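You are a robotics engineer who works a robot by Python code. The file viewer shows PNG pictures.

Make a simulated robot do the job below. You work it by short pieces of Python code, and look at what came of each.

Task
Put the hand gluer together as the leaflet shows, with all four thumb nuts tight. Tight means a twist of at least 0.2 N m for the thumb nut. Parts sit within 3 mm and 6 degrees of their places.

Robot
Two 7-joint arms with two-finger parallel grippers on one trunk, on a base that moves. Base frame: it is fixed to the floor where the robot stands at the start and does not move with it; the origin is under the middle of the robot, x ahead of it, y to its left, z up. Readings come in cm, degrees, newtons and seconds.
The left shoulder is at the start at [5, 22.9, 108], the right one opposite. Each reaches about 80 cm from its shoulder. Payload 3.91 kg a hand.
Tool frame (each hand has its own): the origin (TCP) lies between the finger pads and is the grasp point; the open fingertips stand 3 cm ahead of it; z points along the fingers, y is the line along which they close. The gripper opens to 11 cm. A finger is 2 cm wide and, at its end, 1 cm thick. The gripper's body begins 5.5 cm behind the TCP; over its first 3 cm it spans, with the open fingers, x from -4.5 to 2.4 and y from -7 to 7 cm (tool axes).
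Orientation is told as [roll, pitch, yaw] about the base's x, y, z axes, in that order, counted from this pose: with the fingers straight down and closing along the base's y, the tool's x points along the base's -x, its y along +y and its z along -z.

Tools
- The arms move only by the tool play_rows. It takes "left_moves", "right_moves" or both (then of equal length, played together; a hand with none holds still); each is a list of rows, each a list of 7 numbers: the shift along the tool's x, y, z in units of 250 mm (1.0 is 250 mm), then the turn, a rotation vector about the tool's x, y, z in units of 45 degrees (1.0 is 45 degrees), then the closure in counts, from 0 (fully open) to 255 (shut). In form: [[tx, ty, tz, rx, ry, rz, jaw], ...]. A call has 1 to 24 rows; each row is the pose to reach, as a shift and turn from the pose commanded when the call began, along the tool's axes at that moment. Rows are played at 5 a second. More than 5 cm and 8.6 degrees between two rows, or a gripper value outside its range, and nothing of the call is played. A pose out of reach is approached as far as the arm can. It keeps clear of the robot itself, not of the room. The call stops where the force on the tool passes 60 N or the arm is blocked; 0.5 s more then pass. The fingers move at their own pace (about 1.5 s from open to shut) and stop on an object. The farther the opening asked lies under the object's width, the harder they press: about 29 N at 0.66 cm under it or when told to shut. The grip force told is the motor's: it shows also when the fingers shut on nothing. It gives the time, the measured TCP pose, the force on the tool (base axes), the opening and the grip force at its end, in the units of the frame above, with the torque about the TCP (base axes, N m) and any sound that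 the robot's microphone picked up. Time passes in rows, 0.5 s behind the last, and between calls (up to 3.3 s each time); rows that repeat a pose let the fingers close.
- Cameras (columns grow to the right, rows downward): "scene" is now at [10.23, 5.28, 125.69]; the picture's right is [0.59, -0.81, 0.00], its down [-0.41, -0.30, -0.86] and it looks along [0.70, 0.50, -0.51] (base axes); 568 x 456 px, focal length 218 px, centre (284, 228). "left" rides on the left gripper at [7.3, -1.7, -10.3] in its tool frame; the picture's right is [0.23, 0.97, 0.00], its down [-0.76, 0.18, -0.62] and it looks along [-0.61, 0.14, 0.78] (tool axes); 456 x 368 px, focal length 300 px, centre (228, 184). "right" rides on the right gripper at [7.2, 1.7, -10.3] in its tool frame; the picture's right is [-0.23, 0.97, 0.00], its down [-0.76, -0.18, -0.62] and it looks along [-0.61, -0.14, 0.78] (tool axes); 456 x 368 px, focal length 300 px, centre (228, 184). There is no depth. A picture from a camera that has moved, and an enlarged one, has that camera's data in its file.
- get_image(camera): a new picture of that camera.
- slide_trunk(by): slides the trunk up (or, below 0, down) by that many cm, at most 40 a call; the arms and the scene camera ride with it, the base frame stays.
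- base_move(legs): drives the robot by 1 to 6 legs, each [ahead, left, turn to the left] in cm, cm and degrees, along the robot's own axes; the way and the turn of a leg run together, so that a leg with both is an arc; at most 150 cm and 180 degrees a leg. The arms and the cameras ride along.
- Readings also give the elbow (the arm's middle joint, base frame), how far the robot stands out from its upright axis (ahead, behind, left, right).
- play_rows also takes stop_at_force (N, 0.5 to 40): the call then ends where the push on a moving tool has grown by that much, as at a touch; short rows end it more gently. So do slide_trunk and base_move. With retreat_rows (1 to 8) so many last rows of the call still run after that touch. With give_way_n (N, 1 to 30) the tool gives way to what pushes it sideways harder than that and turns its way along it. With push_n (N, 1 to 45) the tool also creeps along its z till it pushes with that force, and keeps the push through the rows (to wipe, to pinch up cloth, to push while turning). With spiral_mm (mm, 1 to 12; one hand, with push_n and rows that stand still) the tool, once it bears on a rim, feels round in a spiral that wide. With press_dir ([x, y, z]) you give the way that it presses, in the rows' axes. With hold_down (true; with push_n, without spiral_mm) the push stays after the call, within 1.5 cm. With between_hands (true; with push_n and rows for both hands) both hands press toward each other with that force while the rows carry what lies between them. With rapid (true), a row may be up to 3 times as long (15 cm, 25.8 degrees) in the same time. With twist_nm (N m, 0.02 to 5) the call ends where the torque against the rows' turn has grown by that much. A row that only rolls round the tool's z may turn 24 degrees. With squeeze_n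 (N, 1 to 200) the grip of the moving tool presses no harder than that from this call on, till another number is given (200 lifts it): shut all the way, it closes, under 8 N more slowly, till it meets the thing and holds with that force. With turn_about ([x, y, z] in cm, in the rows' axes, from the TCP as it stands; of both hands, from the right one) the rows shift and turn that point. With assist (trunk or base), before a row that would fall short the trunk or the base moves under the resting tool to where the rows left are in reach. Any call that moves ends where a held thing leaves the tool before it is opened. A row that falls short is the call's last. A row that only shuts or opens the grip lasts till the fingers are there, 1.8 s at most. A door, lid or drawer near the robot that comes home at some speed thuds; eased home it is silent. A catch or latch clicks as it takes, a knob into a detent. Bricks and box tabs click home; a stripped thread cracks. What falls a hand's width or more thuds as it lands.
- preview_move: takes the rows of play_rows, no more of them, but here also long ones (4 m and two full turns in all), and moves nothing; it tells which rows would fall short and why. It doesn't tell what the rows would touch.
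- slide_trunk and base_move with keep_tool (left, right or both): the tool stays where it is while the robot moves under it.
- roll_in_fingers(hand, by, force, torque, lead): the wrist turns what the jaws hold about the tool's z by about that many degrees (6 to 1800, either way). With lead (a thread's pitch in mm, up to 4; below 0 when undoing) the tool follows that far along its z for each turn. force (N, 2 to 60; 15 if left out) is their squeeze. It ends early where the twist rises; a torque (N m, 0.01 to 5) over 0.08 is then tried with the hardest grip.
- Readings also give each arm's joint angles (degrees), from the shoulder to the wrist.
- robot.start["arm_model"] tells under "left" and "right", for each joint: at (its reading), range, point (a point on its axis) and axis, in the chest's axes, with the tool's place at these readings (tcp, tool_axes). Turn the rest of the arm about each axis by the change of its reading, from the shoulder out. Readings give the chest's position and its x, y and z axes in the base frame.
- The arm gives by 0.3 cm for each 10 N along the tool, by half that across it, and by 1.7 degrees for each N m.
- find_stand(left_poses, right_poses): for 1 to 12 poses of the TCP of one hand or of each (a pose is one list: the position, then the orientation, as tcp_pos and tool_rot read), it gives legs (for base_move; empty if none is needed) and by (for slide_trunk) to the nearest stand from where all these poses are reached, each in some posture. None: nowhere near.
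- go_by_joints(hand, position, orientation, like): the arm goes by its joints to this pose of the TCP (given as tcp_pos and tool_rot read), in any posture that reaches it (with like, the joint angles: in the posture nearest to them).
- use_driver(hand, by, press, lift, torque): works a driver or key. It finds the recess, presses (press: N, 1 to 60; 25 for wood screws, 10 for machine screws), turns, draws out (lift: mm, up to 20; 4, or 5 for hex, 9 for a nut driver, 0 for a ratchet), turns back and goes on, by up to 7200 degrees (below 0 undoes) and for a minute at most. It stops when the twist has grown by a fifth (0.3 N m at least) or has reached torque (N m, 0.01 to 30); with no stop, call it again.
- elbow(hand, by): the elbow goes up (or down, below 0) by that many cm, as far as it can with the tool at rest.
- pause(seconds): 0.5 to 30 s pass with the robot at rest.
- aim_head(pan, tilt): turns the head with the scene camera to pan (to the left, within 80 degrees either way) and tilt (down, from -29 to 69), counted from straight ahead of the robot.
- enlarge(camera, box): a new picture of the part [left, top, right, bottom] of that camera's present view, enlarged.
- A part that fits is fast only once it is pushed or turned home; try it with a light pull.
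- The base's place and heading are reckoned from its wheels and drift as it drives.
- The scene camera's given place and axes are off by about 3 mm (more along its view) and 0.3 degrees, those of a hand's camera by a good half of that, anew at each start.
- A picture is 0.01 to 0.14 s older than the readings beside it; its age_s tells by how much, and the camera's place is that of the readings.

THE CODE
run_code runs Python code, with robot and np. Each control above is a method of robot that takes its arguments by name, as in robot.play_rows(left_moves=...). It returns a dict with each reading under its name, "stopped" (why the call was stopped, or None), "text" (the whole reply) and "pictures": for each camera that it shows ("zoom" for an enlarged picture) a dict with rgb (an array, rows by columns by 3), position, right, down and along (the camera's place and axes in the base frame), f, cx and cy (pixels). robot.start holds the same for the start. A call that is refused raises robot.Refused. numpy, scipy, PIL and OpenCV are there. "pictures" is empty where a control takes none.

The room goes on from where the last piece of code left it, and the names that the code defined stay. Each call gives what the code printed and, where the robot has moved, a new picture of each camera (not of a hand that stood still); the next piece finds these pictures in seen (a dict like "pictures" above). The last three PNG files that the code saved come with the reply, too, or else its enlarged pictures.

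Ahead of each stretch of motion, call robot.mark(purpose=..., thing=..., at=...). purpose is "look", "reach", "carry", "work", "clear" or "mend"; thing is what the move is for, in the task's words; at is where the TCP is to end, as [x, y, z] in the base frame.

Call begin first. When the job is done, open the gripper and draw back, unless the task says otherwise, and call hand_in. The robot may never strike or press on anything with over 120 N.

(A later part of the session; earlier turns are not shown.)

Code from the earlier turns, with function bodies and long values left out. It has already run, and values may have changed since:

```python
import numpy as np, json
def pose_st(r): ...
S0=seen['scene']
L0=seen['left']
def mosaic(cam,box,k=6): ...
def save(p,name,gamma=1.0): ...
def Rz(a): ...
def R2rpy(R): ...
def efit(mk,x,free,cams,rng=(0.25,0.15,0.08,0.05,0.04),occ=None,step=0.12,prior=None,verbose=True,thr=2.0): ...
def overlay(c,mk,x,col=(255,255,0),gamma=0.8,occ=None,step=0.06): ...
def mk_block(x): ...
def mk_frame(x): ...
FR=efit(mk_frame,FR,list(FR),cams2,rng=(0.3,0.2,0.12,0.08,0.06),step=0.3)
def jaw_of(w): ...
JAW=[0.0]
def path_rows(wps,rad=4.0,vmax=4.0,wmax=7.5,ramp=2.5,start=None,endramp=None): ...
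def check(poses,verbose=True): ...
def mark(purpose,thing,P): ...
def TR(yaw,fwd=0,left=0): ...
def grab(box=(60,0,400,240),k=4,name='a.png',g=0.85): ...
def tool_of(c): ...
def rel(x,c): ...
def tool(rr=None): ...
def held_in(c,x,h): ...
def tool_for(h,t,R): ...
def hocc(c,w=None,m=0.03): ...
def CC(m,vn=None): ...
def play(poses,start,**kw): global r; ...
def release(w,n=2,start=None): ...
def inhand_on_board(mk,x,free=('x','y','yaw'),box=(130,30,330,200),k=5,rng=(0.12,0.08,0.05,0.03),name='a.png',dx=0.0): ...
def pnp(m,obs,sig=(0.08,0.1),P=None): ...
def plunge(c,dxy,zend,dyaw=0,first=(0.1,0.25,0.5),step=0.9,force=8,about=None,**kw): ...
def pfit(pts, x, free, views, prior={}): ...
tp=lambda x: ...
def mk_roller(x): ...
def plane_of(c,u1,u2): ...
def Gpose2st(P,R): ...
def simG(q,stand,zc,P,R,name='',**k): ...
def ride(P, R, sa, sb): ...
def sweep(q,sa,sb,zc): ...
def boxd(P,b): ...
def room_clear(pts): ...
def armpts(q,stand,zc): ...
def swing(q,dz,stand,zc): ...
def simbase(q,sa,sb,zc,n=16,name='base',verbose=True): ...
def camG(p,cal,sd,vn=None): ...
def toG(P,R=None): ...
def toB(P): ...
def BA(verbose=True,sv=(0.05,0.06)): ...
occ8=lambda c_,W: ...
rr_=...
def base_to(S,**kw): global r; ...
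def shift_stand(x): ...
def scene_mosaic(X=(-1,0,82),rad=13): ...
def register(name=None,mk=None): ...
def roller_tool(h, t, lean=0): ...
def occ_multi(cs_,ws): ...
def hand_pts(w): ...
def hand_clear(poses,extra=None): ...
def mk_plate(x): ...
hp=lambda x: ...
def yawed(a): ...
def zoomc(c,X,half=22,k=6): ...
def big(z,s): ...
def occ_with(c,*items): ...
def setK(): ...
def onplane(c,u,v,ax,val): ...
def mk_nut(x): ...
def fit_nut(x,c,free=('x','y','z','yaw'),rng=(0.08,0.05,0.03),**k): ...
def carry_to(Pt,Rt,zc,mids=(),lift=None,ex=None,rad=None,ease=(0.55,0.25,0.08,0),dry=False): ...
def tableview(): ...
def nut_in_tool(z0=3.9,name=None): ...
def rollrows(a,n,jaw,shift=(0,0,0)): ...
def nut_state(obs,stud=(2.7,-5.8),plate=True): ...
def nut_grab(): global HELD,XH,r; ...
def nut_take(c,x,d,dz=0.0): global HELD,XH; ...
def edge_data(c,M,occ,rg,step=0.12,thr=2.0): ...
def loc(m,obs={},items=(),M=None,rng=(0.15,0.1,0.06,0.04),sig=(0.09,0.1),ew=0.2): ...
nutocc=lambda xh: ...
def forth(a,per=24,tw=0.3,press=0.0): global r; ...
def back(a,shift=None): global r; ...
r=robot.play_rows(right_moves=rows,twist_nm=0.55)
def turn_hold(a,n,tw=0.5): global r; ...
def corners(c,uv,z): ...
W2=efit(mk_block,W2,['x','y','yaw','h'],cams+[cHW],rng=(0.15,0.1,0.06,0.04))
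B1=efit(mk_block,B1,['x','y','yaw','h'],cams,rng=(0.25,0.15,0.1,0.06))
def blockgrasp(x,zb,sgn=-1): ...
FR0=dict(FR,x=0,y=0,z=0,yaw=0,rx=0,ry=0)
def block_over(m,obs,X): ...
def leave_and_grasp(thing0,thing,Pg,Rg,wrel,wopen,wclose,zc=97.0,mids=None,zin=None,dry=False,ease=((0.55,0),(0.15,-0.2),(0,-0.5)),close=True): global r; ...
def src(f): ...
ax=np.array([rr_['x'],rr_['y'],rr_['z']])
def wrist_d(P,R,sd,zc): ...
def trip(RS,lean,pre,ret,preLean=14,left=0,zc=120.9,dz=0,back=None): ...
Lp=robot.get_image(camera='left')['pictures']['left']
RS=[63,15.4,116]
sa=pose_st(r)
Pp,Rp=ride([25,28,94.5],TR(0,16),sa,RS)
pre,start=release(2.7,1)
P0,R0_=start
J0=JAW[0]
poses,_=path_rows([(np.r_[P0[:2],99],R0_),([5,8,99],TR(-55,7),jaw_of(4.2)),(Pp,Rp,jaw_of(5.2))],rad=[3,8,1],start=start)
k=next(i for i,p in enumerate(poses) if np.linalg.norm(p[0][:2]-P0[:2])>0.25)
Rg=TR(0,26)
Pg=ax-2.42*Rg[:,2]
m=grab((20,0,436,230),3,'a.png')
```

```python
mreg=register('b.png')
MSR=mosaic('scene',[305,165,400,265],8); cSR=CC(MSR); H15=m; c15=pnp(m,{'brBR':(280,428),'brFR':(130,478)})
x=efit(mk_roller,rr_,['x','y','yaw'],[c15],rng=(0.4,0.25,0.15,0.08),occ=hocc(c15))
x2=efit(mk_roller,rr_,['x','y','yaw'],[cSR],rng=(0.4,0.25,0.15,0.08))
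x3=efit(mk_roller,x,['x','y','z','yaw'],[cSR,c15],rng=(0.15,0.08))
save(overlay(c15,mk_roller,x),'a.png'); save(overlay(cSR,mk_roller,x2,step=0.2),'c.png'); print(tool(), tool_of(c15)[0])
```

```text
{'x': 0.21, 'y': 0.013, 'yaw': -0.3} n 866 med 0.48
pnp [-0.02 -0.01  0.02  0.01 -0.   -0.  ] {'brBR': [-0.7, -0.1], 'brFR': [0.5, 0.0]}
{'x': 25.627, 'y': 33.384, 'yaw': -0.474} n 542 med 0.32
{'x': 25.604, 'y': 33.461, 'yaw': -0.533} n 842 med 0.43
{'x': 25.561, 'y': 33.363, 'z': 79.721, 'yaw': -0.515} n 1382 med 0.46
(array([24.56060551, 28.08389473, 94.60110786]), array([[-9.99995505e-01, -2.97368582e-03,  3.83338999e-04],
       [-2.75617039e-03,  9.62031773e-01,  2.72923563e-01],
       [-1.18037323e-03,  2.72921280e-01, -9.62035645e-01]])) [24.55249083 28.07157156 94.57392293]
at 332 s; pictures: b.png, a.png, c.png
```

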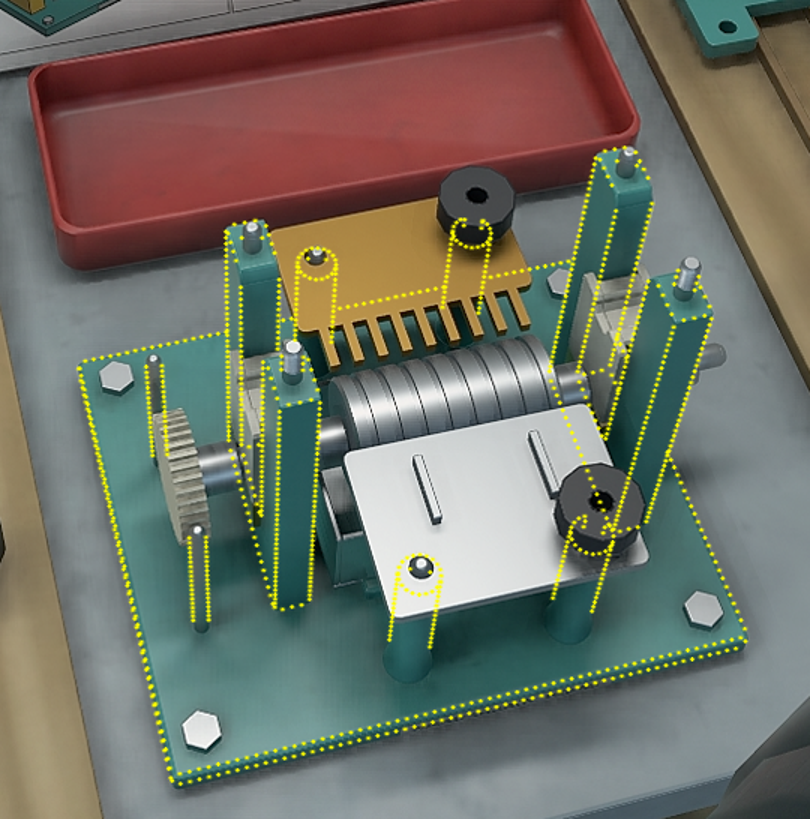

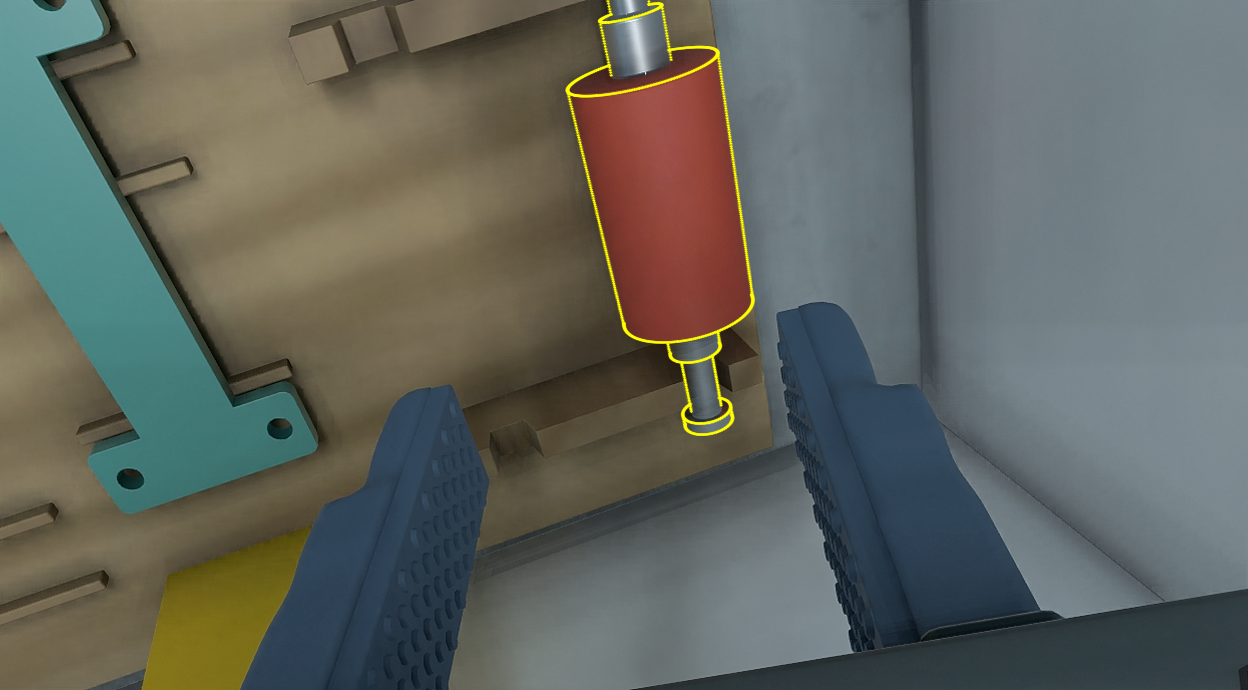

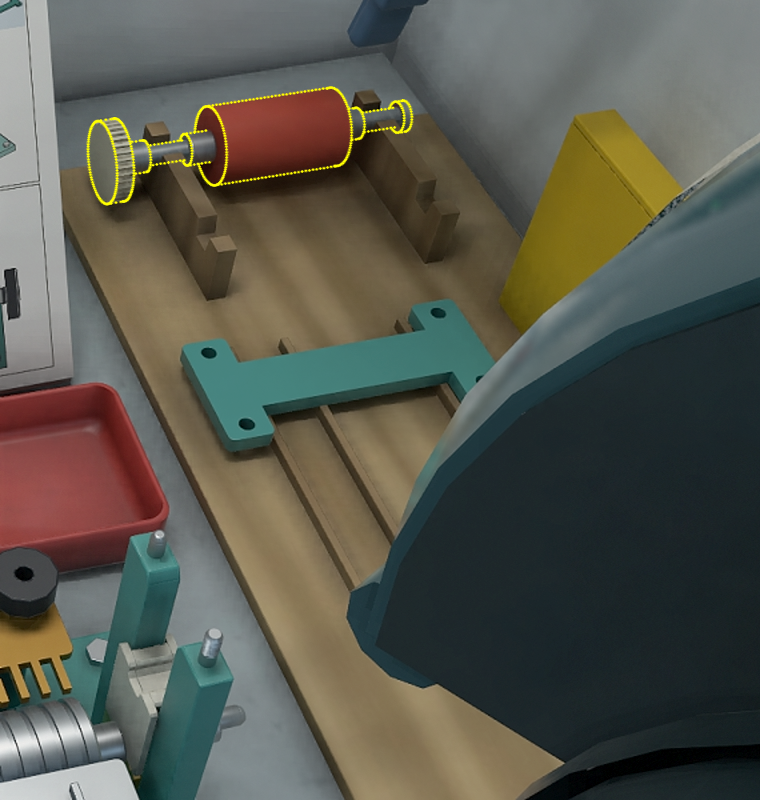

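```python
RR=dict(rr_,x=25.6,y=33.38,z=79.68,yaw=-0.5)
ax=np.array([RR['x']-0.5,RR['y'],RR['z']]); Rg=Rz(-0.5)@TR(0,26); Pg=ax-2.42*Rg[:,2]; zt=Rg[:,2]
poses,start=path_rows([(Pg-6*zt,Rg,jaw_of(5.3)),(Pg-1.2*zt,Rg)],rad=[2.5,1],start=tool_of(c15),endramp=2)
poses+=[(Pg-d*zt,Rg,jaw_of(w)) for d,w in ((0.55,5.3),(0.15,5.2),(0,5.0))]+[(Pg,Rg,jaw_of(3.0))]
c_=check(poses); hand_clear(poses); assert c_ and c_[0]>1
play(poses,start)
m=grab((100,0,360,200),4,None); c=CC(m); P,R=tool_of(c)
XH=efit(mk_roller,dict(RR,rx=0,ry=0),['x','y','z','yaw'],[c],rng=(0.3,0.2,0.1,0.06),occ=hocc(c)); HELD=rel(XH,c); print(HELD[0].round(2),HELD[1].round(3))
save(overlay(c,mk_roller,XH,occ=hocc(c)),'a.png')
```

```text
plan: rows 10 clear 3.6 margin 38 reach 58.7 q [ 40.  63. -54.  40. -95.  43. -92.] elbow [101.  51. 110.]
hand clear {'wall': 7.2, 'leaflet': 99, 'guard': 6.2, 'frameL': 30.7, 'frameR': 23.2, 'studT': 33.6}
t 335.0 G [25.09 32.24 81.85] rpy [25.9  0.2 -0.7] F [0.1, -0.6, 0.4] M [-0.03, 0.0, 0.03] w 3.95 gf 28.0 | stop: None
   q [40.5, 63.0, -53.1, 39.5, -95.5, 42.7, -91.4] elbow [101.3  51.5 109.9] chest z 121.09
 ! right joints allow a turn about the tool's z of: [260.0, -80.0]
{'x': 25.591, 'y': 33.268, 'z': 79.735, 'yaw': -0.502} n 282 med 0.25
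[-0.49  0.01  2.36] [[-1.     0.004  0.003]
 [ 0.005  0.9    0.436]
 [-0.001  0.436 -0.9  ]]
at 335 s; pictures: scene, right, a.png
```

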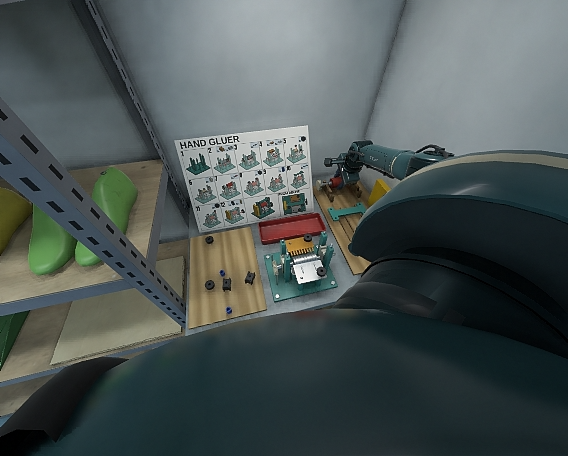

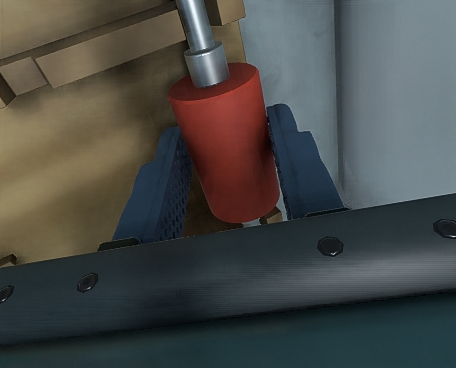

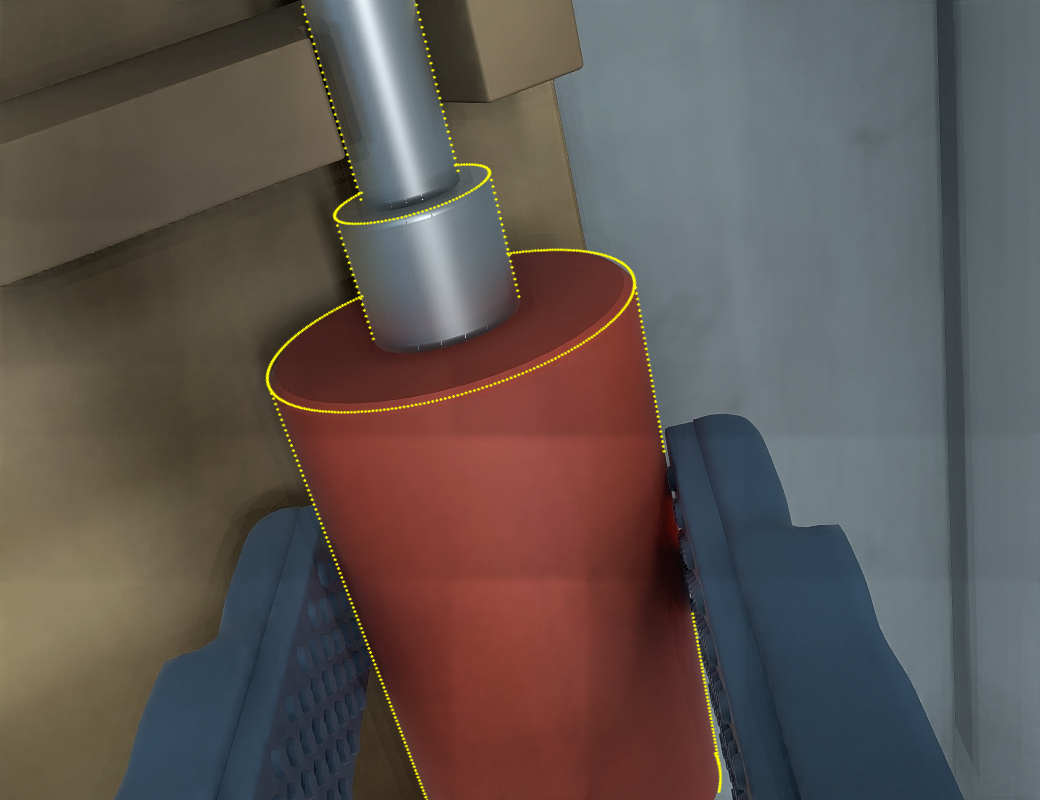

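```python
br=np.array([23.0,18.33,78.07])
def plan_stand(LB,verbose=True):
    zc=121.0; q=np.array(r['right_joint angles']); sa=pose_st(r)
    q=simG(q,sa,zc,[25,28,95],TR(0,16),'retract',verbose=False); print('==',LB,'sweep %.1f'%sweep(q,sa,LB,zc))
    q=simG(q,LB,zc,[0,0,98],TR(0,4),'over'); q=simG(q,LB,zc,[0,0,88],TR(0,4),'seat',verbose=False); q=simG(q,LB,zc,[0,0,97],TR(0,4),'',verbose=False)
    q=simG(q,LB,zc,[-22.8,-7.5,81],TR(-90),'spring'); q=simG(q,LB,zc,[-10,-3,97],TR(-90),'',verbose=False); q=simG(q,LB,zc,[5.8,-2.3,96],TR(-90),'nutR')
    print('bridge',['%d: %.1f'%(l,wrist_d(br-2.6*TR(0,0,l)[:,2],TR(0,0,l),LB,zc)) for l in (10,15,20,25,30)])
for LB in ([43,15.4,103],[45,15.4,108],[46,15.4,113],[48,15.4,118]): plan_stand(LB)
```

```text
== [43, 15.4, 103] sweep 3.0
over       q [ 42. 102. -56. 123. -92.  71. -51.] elbow [ 95.  30. 125.] clear 3.3 limit margin 21 step 4
spring     q [  28.   53.  -65.  123. -133.   86.   79.] elbow [ 85.  41. 104.] clear 3.3 limit margin 14 step 7
nutR       q [ 35. 109. -60. 117. -86.  63.  26.] elbow [ 94.  28. 129.] clear 3.4 limit margin 12 step 2
bridge ['10: 63.1', '15: 62.3', '20: 61.6', '25: 61.1', '30: 60.7']
== [45, 15.4, 108] sweep 3.6
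over       q [ 41. 110. -60. 127. -91.  64. -48.] elbow [ 95.  32. 128.] clear 2.7 limit margin 17 step 5
spring     q [  28.   55.  -67.  126. -134.   84.   85.] elbow [ 86.  44. 104.] clear 2.8 limit margin 10 step 8
nutR       q [ 38. 116. -67. 122. -85.  57.  28.] elbow [ 95.  30. 131.] clear 2.9 limit margin 8 step 2
bridge ['10: 61.2', '15: 60.4', '20: 59.7', '25: 59.2', '30: 58.8']
== [46, 15.4, 113] sweep 3.6
over       q [ 40. 118. -65. 130. -89.  58. -48.] elbow [ 94.  33. 132.] clear 3.6 limit margin 14 step 5
spring     q [  29.   60.  -70.  128. -134.   81.   91.] elbow [ 86.  47. 106.] clear 3.7 limit margin 7 step 8
nutR       q [ 41. 123. -75. 125. -84.  53.  28.] elbow [ 94.  31. 133.] clear 3.6 limit margin 5 step 2
bridge ['10: 59.9', '15: 59.1', '20: 58.4', '25: 57.9', '30: 57.5']
== [48, 15.4, 118] sweep 3.6
over       q [ 40. 125. -69. 134. -89.  53. -45.] elbow [ 94.  34. 134.] clear 3.9 limit margin 10 step 5
spring     q [  30.   62.  -74.  130. -135.   79.   98.] elbow [ 85.  51. 107.] clear 4.0 limit margin 4 step 9
nutR       q [ 44. 129. -82. 128. -85.  50.  30.] elbow [ 94.  32. 134.] clear 3.5 limit margin 1 step 2
bridge ['10: 58.3', '15: 57.5', '20: 56.8', '25: 56.3', '30: 55.9']
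at 335 s; pictures: none, as the robot has not moved
```

```python
LB=[45,15.4,111]
mark('carry','red roller',[0,0,87.9])
P0,R0_=tool()
exr=[HELD[0]+HELD[1]@[a,b,d] for a in (-9.2,7.4) for b,d in ((2,0),(-2,0),(0,2),(0,-2))]
poses,start=path_rows([(P0+[0,0,4.5],R0_),([25,28,96],TR(0,16))],rad=[2.5,1])
c_=check(poses); hand_clear(poses,exr); assert c_ and c_[0]>1
play(poses,start)
base_to(LB)
mreg=register('b.png'); print(tool())
m=grab((100,0,360,200),4,None); c=CC(m); xh=held_in(c,XH,HELD)
XH=efit(mk_roller,xh,['x','y','z','yaw','ry'],[c],rng=(0.2,0.1,0.06),occ=hocc(c)); HELD=rel(XH,c); print(HELD[0].round(2),HELD[1].round(3))
save(overlay(c,mk_roller,XH,occ=hocc(c)),'a.png')
```

```text
plan: rows 6 clear 3.4 margin 40 reach 58.4 q [ 47.  81. -52.  65. -96.  68. -80.] elbow [107.  48. 118.]
hand clear {'wall': 5.0, 'leaflet': 99, 'guard': 6.3, 'frameL': 31.8, 'frameR': 23.5, 'studT': 34.1}
t 336.7 G [25.06 28.06 95.91] rpy [16.2 -0.   0.2] F [-0.1, 0.1, -3.0] M [-0.03, -0.04, 0.02] w 3.91 gf 27.1 | stop: None
   q [47.3, 81.1, -51.6, 64.4, -96.5, 67.8, -80.4] elbow [106.6  47.8 117.9] chest z 121.09
 ! right joints allow a turn about the tool's z of: [250.0, -90.0]
sweep clear 3.1773128962687665
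t 339.1 G [12.32 24.46 96.  ] rpy [16.3 -0.  -4.4] F [0.0, -0.2, -3.2] M [-0.01, -0.01, 0.0] w 3.91 gf 27.2 | stop: None
   q [47.3, 81.1, -51.6, 64.5, -96.5, 67.8, -80.4] elbow [ 91.   44.7 117.7] chest z 121.05
[ 45.4  15.9 111.5]
{'x': 0.077, 'y': 0.023, 'yaw': 0.004} n 615 med 0.58
(array([12.24252422, 24.43799198, 96.00329116]), array([[-9.97013449e-01,  7.40749959e-02,  2.18421168e-02],
       [ 7.72277589e-02,  9.57171370e-01,  2.79031973e-01],
       [-2.37356599e-04,  2.79885447e-01, -9.60033374e-01]]))
{'x': 12.768, 'y': 25.071, 'z': 93.801, 'yaw': -4.269, 'ry': -1.734} n 292 med 0.52
[-0.47  0.03  2.3 ] [[-1.    -0.002  0.03 ]
 [ 0.011  0.9    0.436]
 [-0.028  0.436 -0.899]]
at 339 s; pictures: scene, right, left, b.png, a.png
```

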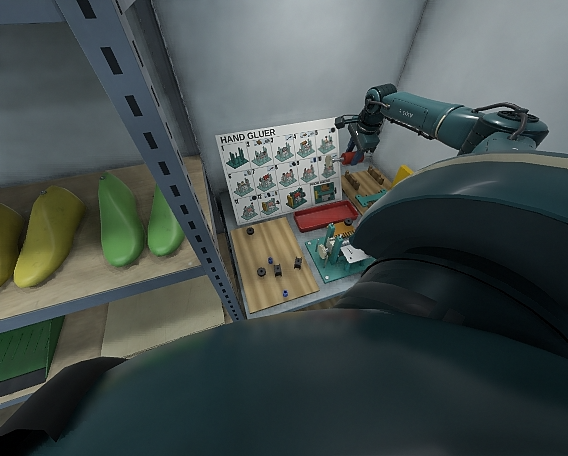

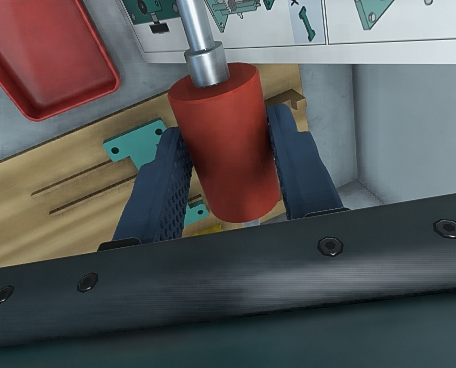

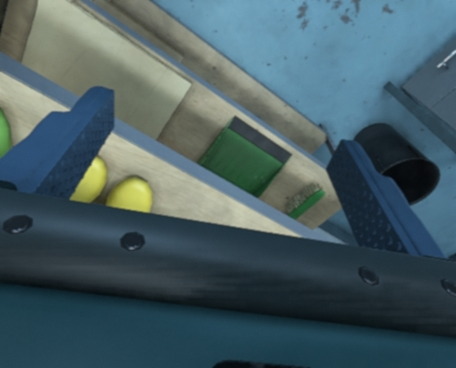

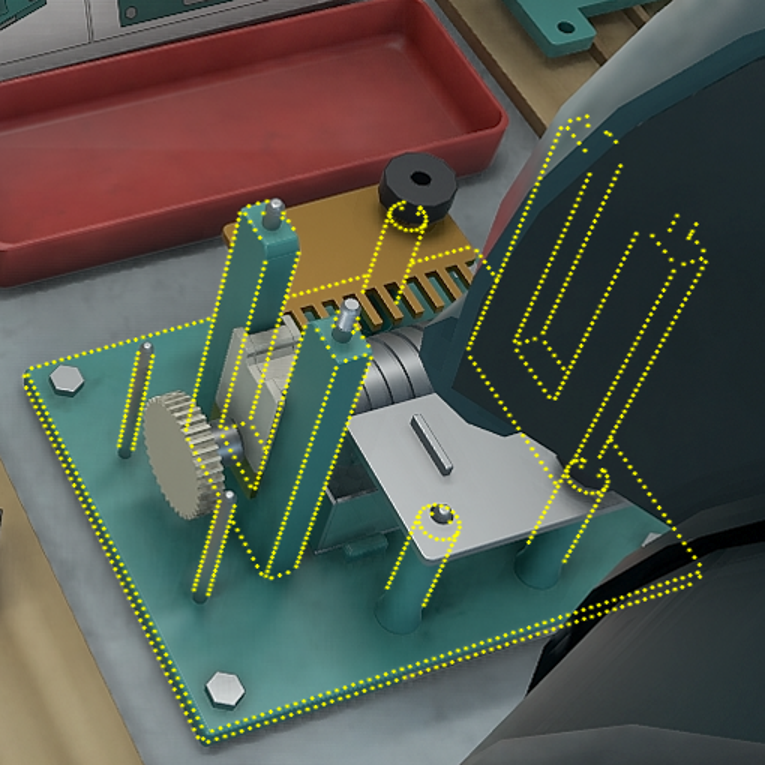

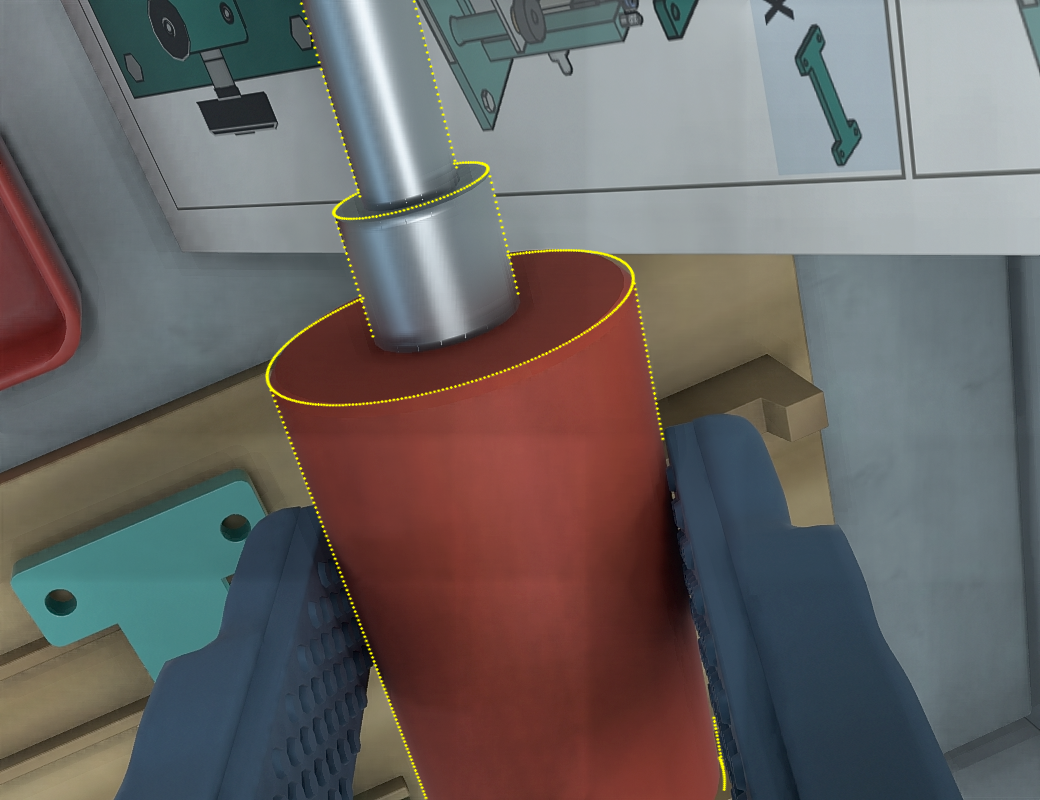

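```python
XH=efit(mk_roller,xh,['x','y','z','yaw'],[c],rng=(0.1,0.06),occ=hocc(c)); HELD=rel(XH,c); print(HELD[0].round(2),HELD[1].round(3))
Pt,Rt=roller_tool(HELD,[0,0,87.1],3); P0,R0_=tool()
poses,start=path_rows([([7,13,98],TR(-2,9)),(np.r_[Pt[:2],98.2],Rt),(Pt+[0,0,1.3],Rt)],rad=[5,2.6,1],endramp=3)
poses+=[(Pt+[0,0,d],Rt,JAW[0]) for d in (0.6,0.2,0)]
c_=check(poses); hand_clear(poses[:7],exr)
print(np.array([p[0]+p[1]@HELD[0] for p in poses]).round(1))
```

```text
{'x': 12.782, 'y': 25.068, 'z': 93.749, 'yaw': -4.173} n 261 med 0.24
[-0.49  0.01  2.35] [[-1.     0.004  0.003]
 [ 0.005  0.9    0.436]
 [-0.001  0.436 -0.9  ]]
plan: rows 14 clear 3.7 margin 16 reach 53.1 q [  34.  106.  -72.  124. -102.   51.  -41.] elbow [ 94.  37. 127.]
hand clear {'wall': 18.0, 'leaflet': 3.2, 'guard': 14.3, 'frameL': 3.0, 'frameR': 4.1, 'studT': 12.6}
[[12.4 24.3 93.9]
 [11.4 22.  94.2]
 [ 9.7 18.2 94.9]
 [ 7.9 14.5 95.4]
 [ 6.  10.7 95.7]
 [ 4.   7.1 95.8]
 [ 1.9  3.4 95.8]
 [ 0.1  0.2 94.6]
 [ 0.   0.  91.2]
 [ 0.   0.  89.1]
 [ 0.   0.  88.4]
 [ 0.   0.  87.7]
 [ 0.   0.  87.3]
 [ 0.   0.  87.1]]
at 339 s; pictures: none, as the robot has not moved
```

```python
poses,start=path_rows([([7,13,98],TR(-2,9)),(np.r_[Pt[:2],98.2],Rt),(Pt+[0,0,1.3],Rt)],rad=[5,2.2,1],endramp=4,vmax=3.8)
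poses+=[(Pt+[0,0,d],Rt,JAW[0]) for d in (0.6,0.2,0)]
c_=check(poses); assert c_ and c_[0]>1
play(poses,start)
m=grab((40,0,400,200),4,'a.png')
```

```text
plan: rows 16 clear 3.7 margin 16 reach 53.2 q [  34.  106.  -72.  124. -102.   51.  -41.] elbow [ 94.  37. 127.]
t 342.7 G [-0.63 -0.15 89.53] rpy [ 3.   0.3 -0.4] F [1.1, 0.1, -2.5] M [-0.01, -0.03, 0.0] w 3.91 gf 27.0 | stop: None
   q [34.4, 105.8, -71.9, 123.8, -102.6, 50.5, -41.1] elbow [ 94.4  36.6 126.9] chest z 121.17
 ! right joints allow a turn about the tool's z of: [210.0, -130.0]
at 343 s; pictures: scene, right, a.png
```

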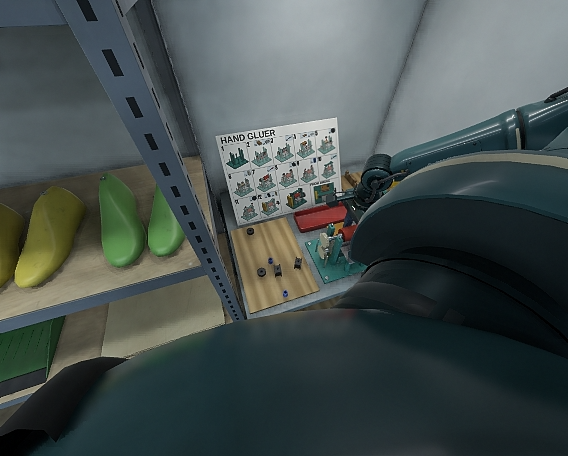

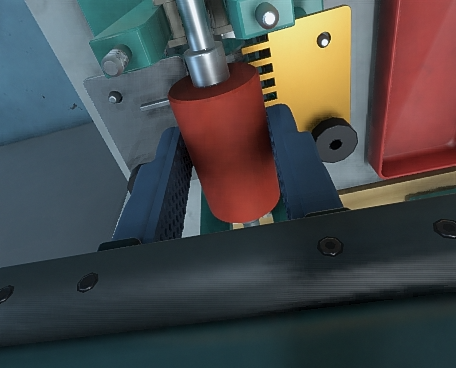

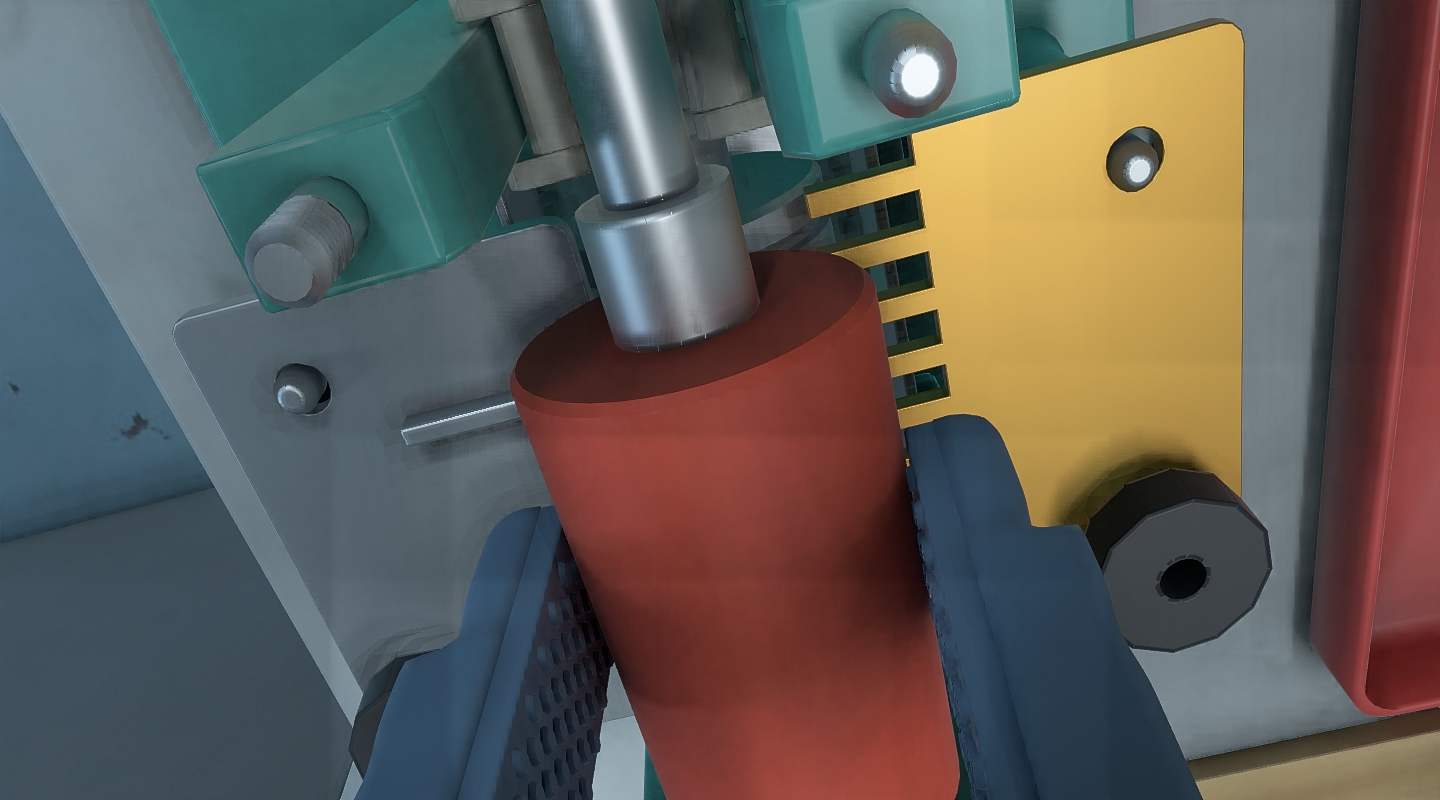

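```python
c0=CC(m); xh=held_in(c0,XH,HELD)
c=loc(m,{'fFL':(284,271),'fBL':(920,75),'tL':(290,397),'cL':(1139,170)},items=[(mk_roller(xh),xh)])
xh=held_in(c,XH,HELD); print({k:round(float(xh[k]),2) for k in('x','y','z','yaw','rx','ry')})
xh2=efit(mk_roller,xh,['x','y'],[c],rng=(0.1,0.05),occ=hocc(c))
WL=dict(W2,x=-5.8,y=0,z=81.42,yaw=0)
oc_=occ_with(c,(mk_roller(xh2),xh2),(mk_frame(FR),FR0))
WL2=efit(mk_block,WL,['x','y'],[c],rng=(0.15,0.1,0.05),occ=oc_)
save(overlay(overlay(c,mk_block,WL2,occ=oc_,gamma=0.6),mk_roller,xh2,col=(255,0,0),gamma=1,occ=hocc(c)),'a.png',1)
print(tool_of(c)[0])
```

```text
loc [0.03 0.02 0.1  0.01 0.02 0.06] edges 310 med 0.98 {'fFL': [-0.2, 0.1], 'fBL': [0.1, 0.4], 'tL': [1.3, 0.6], 'cL': [-0.8, 0.1]}
{'x': -0.08, 'y': 0.01, 'z': 87.11, 'yaw': -0.12, 'rx': -22.8, 'ry': 0.2}
{'x': -0.073, 'y': 0.006} n 267 med 0.30
{'x': -5.759, 'y': -0.034} n 35 med 0.60
[-0.5529326  -0.12982293 89.45713755]
at 343 s; pictures: a.png
```

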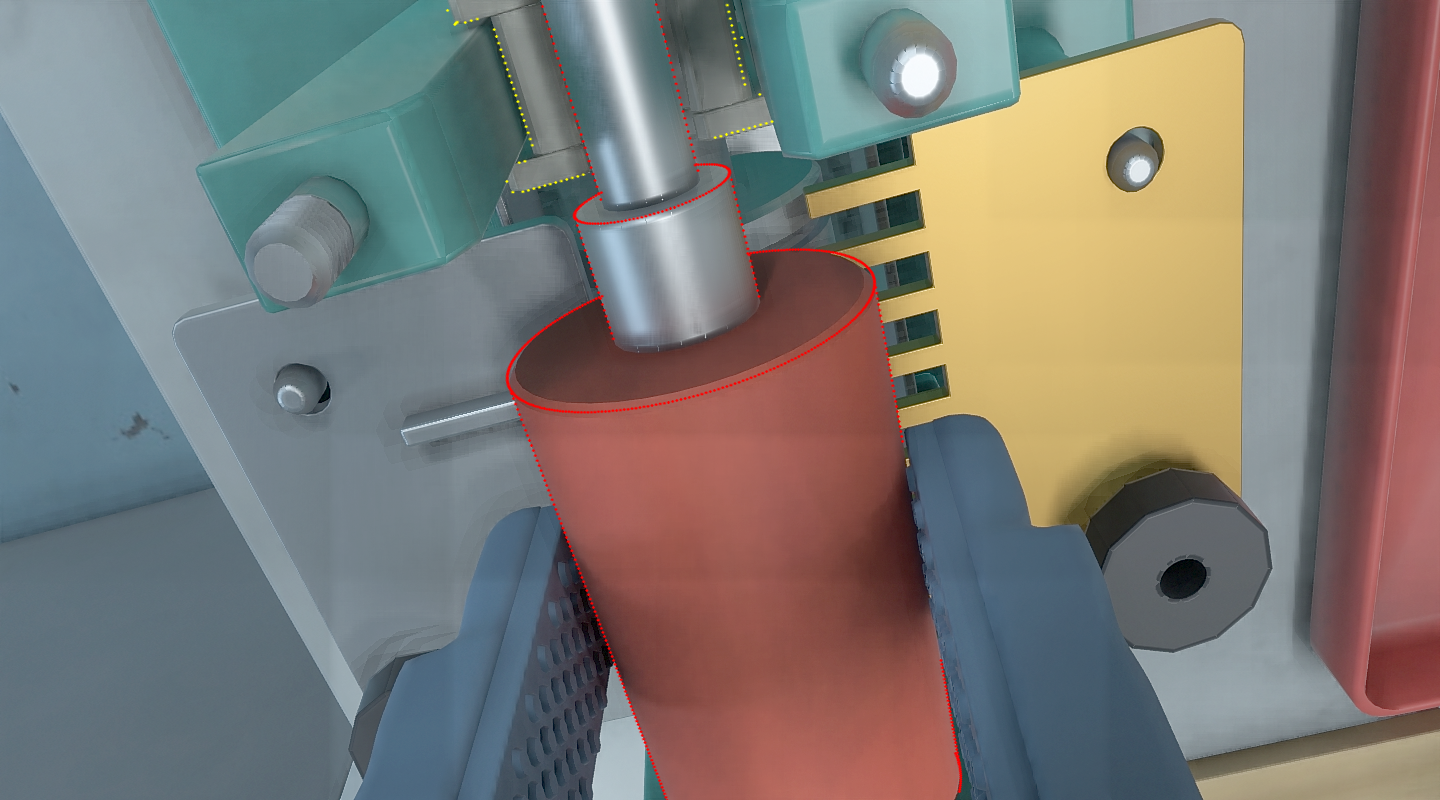

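```python
plunge(c,(0.085,-0.02),87.65,first=(0.1,0.25,0.5),step=0.35,force=5)
m=grab((40,0,400,200),4,'a.png')
```

```text
plan: rows 7 clear 4.2 margin 20 reach 33.1 q [  33.  104.  -74.  122. -105.   48.  -40.] elbow [ 94.  37. 126.]
t 344.9 G [-0.48 -0.23 87.85] rpy [ 3.  -0.  -0.4] F [0.5, -0.2, -1.8] M [-0.03, 0.01, 0.02] w 3.91 gf 27.0 | stop: stopped in row 7 (right hand): the force on the tool changed by as much as was asked; the commanded pose now lies on the row's line, as far along as the tool got
   q [33.2, 103.7, -73.2, 122.5, -105.4, 49.0, -39.4] elbow [ 94.1  37.1 126. ] chest z 121.17
 ! right joints allow a turn about the tool's z of: [210.0, -130.0]
 ! stopped in row 7 (right hand): the force on the tool changed by as much as was asked; the commanded pose now lies on the row's line, as far along as the tool got
at 345 s; pictures: scene, right, a.png
```

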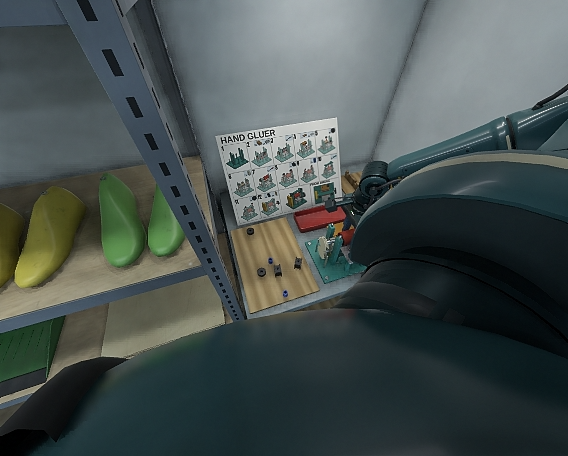

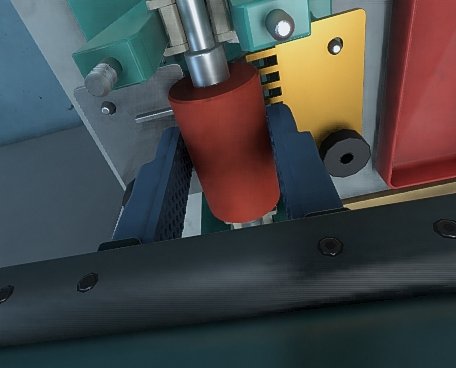

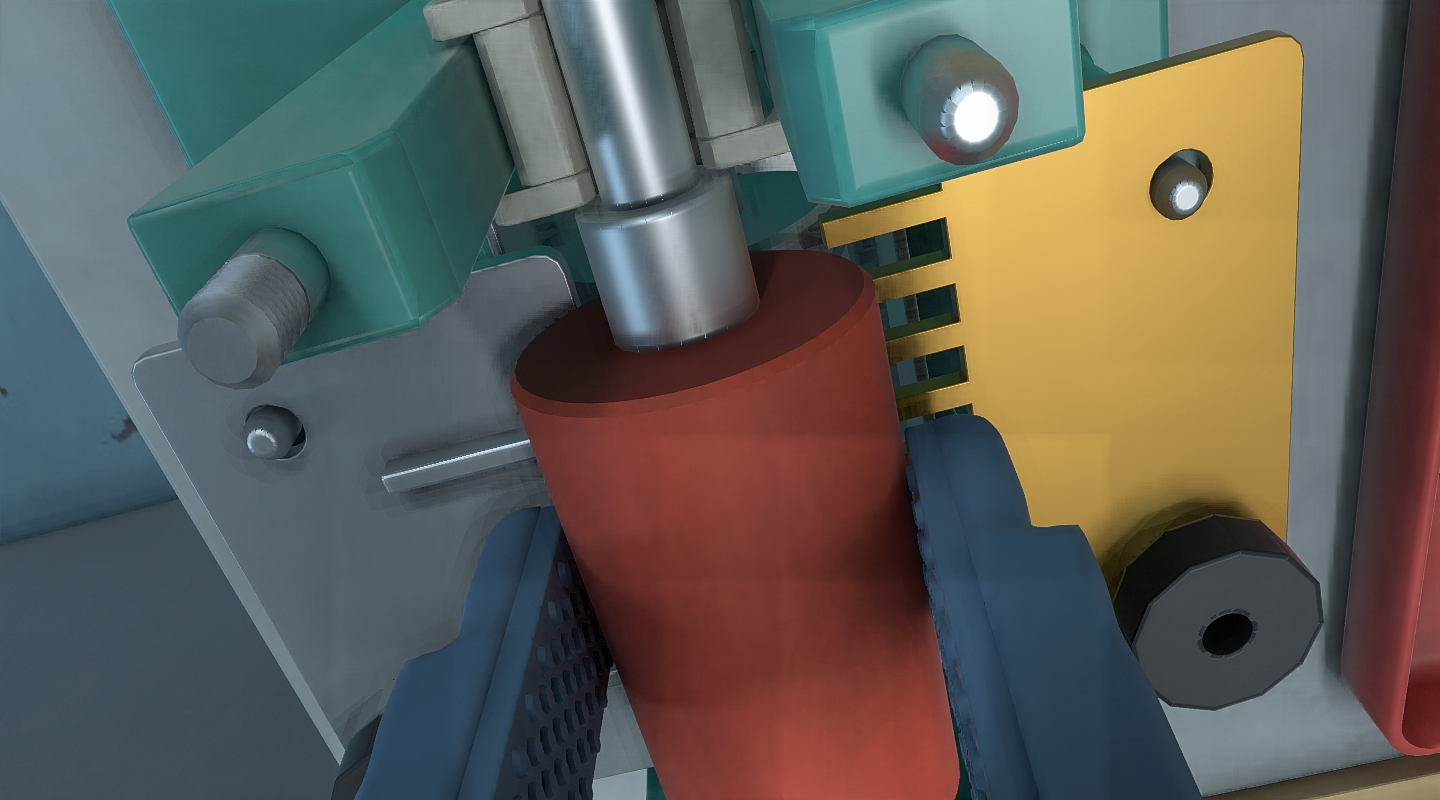

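```python
Pg,Rg=blockgrasp(B1,4.15)
leave_and_grasp('red roller','black block',Pg,Rg,4.9,3.4,1.2,zc=97,mids=[([-11,0,97.3],TR(-50),jaw_of(4.9))],zin=93,dry=True)
# open-to-narrow change in one step, so that the jaws do not wander
def leave_and_grasp(thing0,thing,Pg,Rg,wrel,wopen,wclose,zc=97.0,mids=None,zin=None,dry=False,ease=(0.55,0.15,0),close=True,up=None):
    global r
    pre,start=release(wrel,1); P0,R0_=start; J0=JAW[0]; JAW[0]=jaw_of(wrel)
    zin=zc-2 if zin is None else zin
    w=[(np.r_[P0[:2],zc+0.8] if up is None else P0+up,R0_)]+list(mids or [])+[(np.r_[Pg[:2],zin],Rg),(Pg+[0,0,1.2],Rg)]
    poses,_=path_rows(w,rad=[3]+[5]*len(mids or [])+[6,1],start=start,endramp=2)
    k=next(i for i,p in enumerate(poses) if np.linalg.norm(p[0][:2]-P0[:2])>0.25) if up is None else 2
    poses=[(p[0],p[1],jaw_of(wrel if i<k+1 else wopen)) for i,p in enumerate(poses)]
    poses+=[(Pg+[0,0,d],Rg,jaw_of(wopen)) for d in ease]+([(Pg,Rg,jaw_of(wclose))] if close else [])
    c_=check(pre+poses); print('first sideways at',poses[k-1][0].round(1),poses[k][0].round(1)); hand_clear(poses[k:])
    JAW[0]=J0
    if dry: return poses
    assert c_ is not None and c_[0]>1 and c_[1]>0
    mark('clear',thing0,P0); play(pre,start); mark('reach',thing,Pg); play(poses,start)
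p_=leave_and_grasp('red roller','black block',Pg,Rg,4.9,3.4,1.2,zc=97,mids=[([-12,0,97.3],TR(-50))],zin=93,dry=True)
print(np.array([np.r_[p[0],R2rpy(p[1])[2]] for p in p_]).round(1))
```

```text
plan: rows 24 clear 4.0 margin 11 reach 35.7 q [  31.   58.  -62.  116. -126.   81.   85.] elbow [ 84.  47. 106.]
first sideways at [-0.5 -0.2 95.3] [-1.8 -0.2 97.4]
hand clear {'wall': 34.0, 'leaflet': 17.9, 'guard': 36.2, 'frameL': 3.0, 'frameR': 6.7, 'studT': 10.8}
plan: rows 24 clear 4.0 margin 11 reach 35.7 q [  31.   58.  -62.  116. -126.   81.   85.] elbow [ 84.  47. 106.]
first sideways at [-0.5 -0.2 95.3] [-1.8 -0.2 97.4]
hand clear {'wall': 34.1, 'leaflet': 17.9, 'guard': 36.3, 'frameL': 3.3, 'frameR': 6.7, 'studT': 10.9}
[[ -0.5  -0.2  88.7  -0.4]
 [ -0.5  -0.2  91.2  -0.4]
 [ -0.5  -0.2  95.3  -0.4]
 [ -1.8  -0.2  97.4  -4.8]
 [ -3.4  -0.2  97.7 -12.9]
 [ -5.3  -0.1  97.6 -21. ]
 [ -7.2  -0.1  97.5 -29.1]
 [ -9.   -0.1  97.4 -37.2]
 [-10.9  -0.   97.1 -45.3]
 [-12.7  -0.   96.7 -53.4]
 [-14.5  -0.   96.2 -61.5]
 [-16.3  -0.1  95.6 -69.7]
 [-18.1  -0.1  94.8 -77.8]
 [-19.6  -0.1  93.9 -85.9]
 [-20.8  -0.1  92.9 -94. ]
 [-22.3  -0.1  90.6 -98.6]
 [-22.7  -0.1  86.5 -98.6]
 [-22.7  -0.1  83.4 -98.6]
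 [-22.7  -0.1  82.4 -98.6]
 [-22.7  -0.1  81.7 -98.6]
 [-22.7  -0.1  81.3 -98.6]
 [-22.7  -0.1  81.2 -98.6]
 [-22.7  -0.1  81.2 -98.6]]
at 345 s; pictures: none, as the robot has not moved
```

```python
leave_and_grasp('red roller','black block',Pg,Rg,4.9,3.4,1.2,zc=97,mids=[([-12,0,97.3],TR(-50))],zin=93)
XH,HELD,m=inhand_on_board(mk_block,B1,free=('x','y','z','yaw'),rng=(0.2,0.12,0.08,0.05,0.03))
```

```text
plan: rows 24 clear 4.0 margin 11 reach 35.7 q [  31.   58.  -62.  116. -126.   81.   85.] elbow [ 84.  47. 106.]
first sideways at [-0.5 -0.2 95.3] [-1.8 -0.2 97.4]
hand clear {'wall': 34.1, 'leaflet': 17.9, 'guard': 36.3, 'frameL': 3.3, 'frameR': 6.7, 'studT': 10.9}
t 345.4 G [-0.49 -0.21 87.85] rpy [ 3.1  0.  -0.4] F [-0.1, 0.1, 0.3] M [0.02, -0.03, 0.03] w 4.94 gf 0.1 | stop: None
   q [33.2, 103.7, -73.1, 122.5, -105.4, 49.0, -39.5] elbow [ 94.1  37.1 126. ] chest z 121.17
 ! right joints allow a turn about the tool's z of: [210.0, -130.0]
t 350.6 G [-22.94  -0.17  81.12] rpy [  0.1  -0.1 -98.8] F [0.4, -0.1, 0.1] M [-0.01, 0.0, 0.0] w 1.9 gf 18.4 | stop: None
   q [30.8, 57.4, -61.9, 115.6, -126.4, 81.1, 85.1] elbow [ 84.4  47.3 106.4] chest z 121.38
 ! right joints allow a turn about the tool's z of: [120.0, -270.0]
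{'x': -22.969, 'y': -0.276, 'z': 76.781, 'yaw': -8.787} n 123 med 0.51
in hand [-0.103 -0.016  4.34 ] [-1.7987e+02 -6.0000e-02  8.9990e+01]
at 351 s; pictures: scene, right, a.png
```

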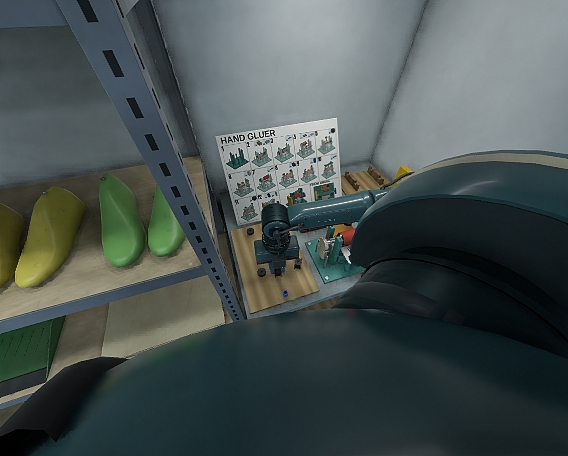

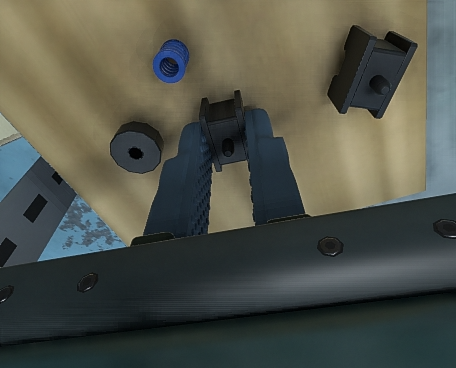

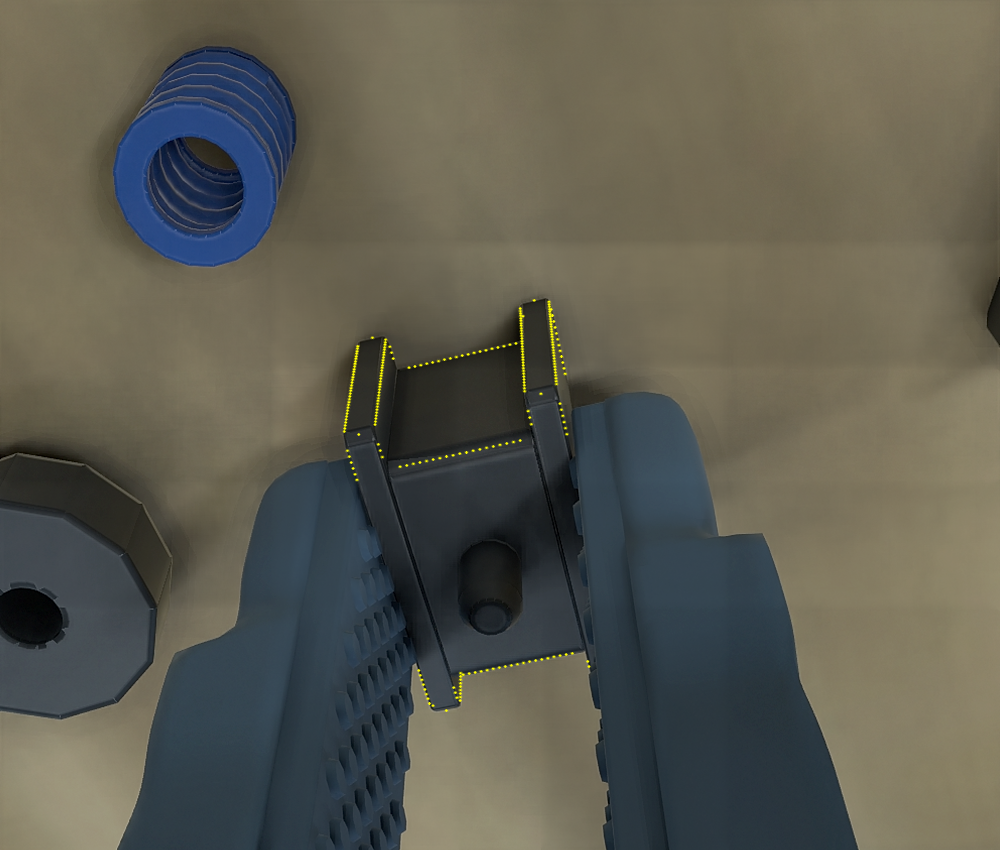

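```python
H16=m; c16=CC(m); XH16=dict(XH)
Pt,Rt=tool_for(HELD,[5.8,0,90.25],np.eye(3)); Rt=TR(R2rpy(Rt)[2]); Pt=np.array([5.8,0,90.25])-Rt@HELD[0]
mark('carry','black block',Pt-[0,0,4.75])
carry_to(Pt,Rt,98.3,ex=[[0,0,4.4]])
m=grab((60,0,400,240),4,'a.png')
```

```text
plan: rows 18 clear 4.0 margin 11 reach 35.5 q [ 36. 116. -70. 118. -84.  54.  28.] elbow [ 94.  33. 131.]
hand clear {'wall': 26.3, 'leaflet': 18.3, 'guard': 28.1, 'frameL': 3.1, 'frameR': 1.1, 'studT': 10.1}
target [ 5.82  0.1  94.59] [  0.   0. -90.]
t 354.5 G [ 5.95  0.29 94.54] rpy [  0.1  -0.1 -89.6] F [0.2, -0.6, -0.3] M [0.0, -0.01, 0.01] w 1.84 gf 28.7 | stop: None
   q [37.2, 115.1, -70.7, 117.2, -84.4, 54.6, 26.6] elbow [ 93.9  33.3 130.7] chest z 121.47
 ! right joints allow a turn about the tool's z of: [230.0, -200.0]
at 354 s; pictures: scene, right, a.png
```

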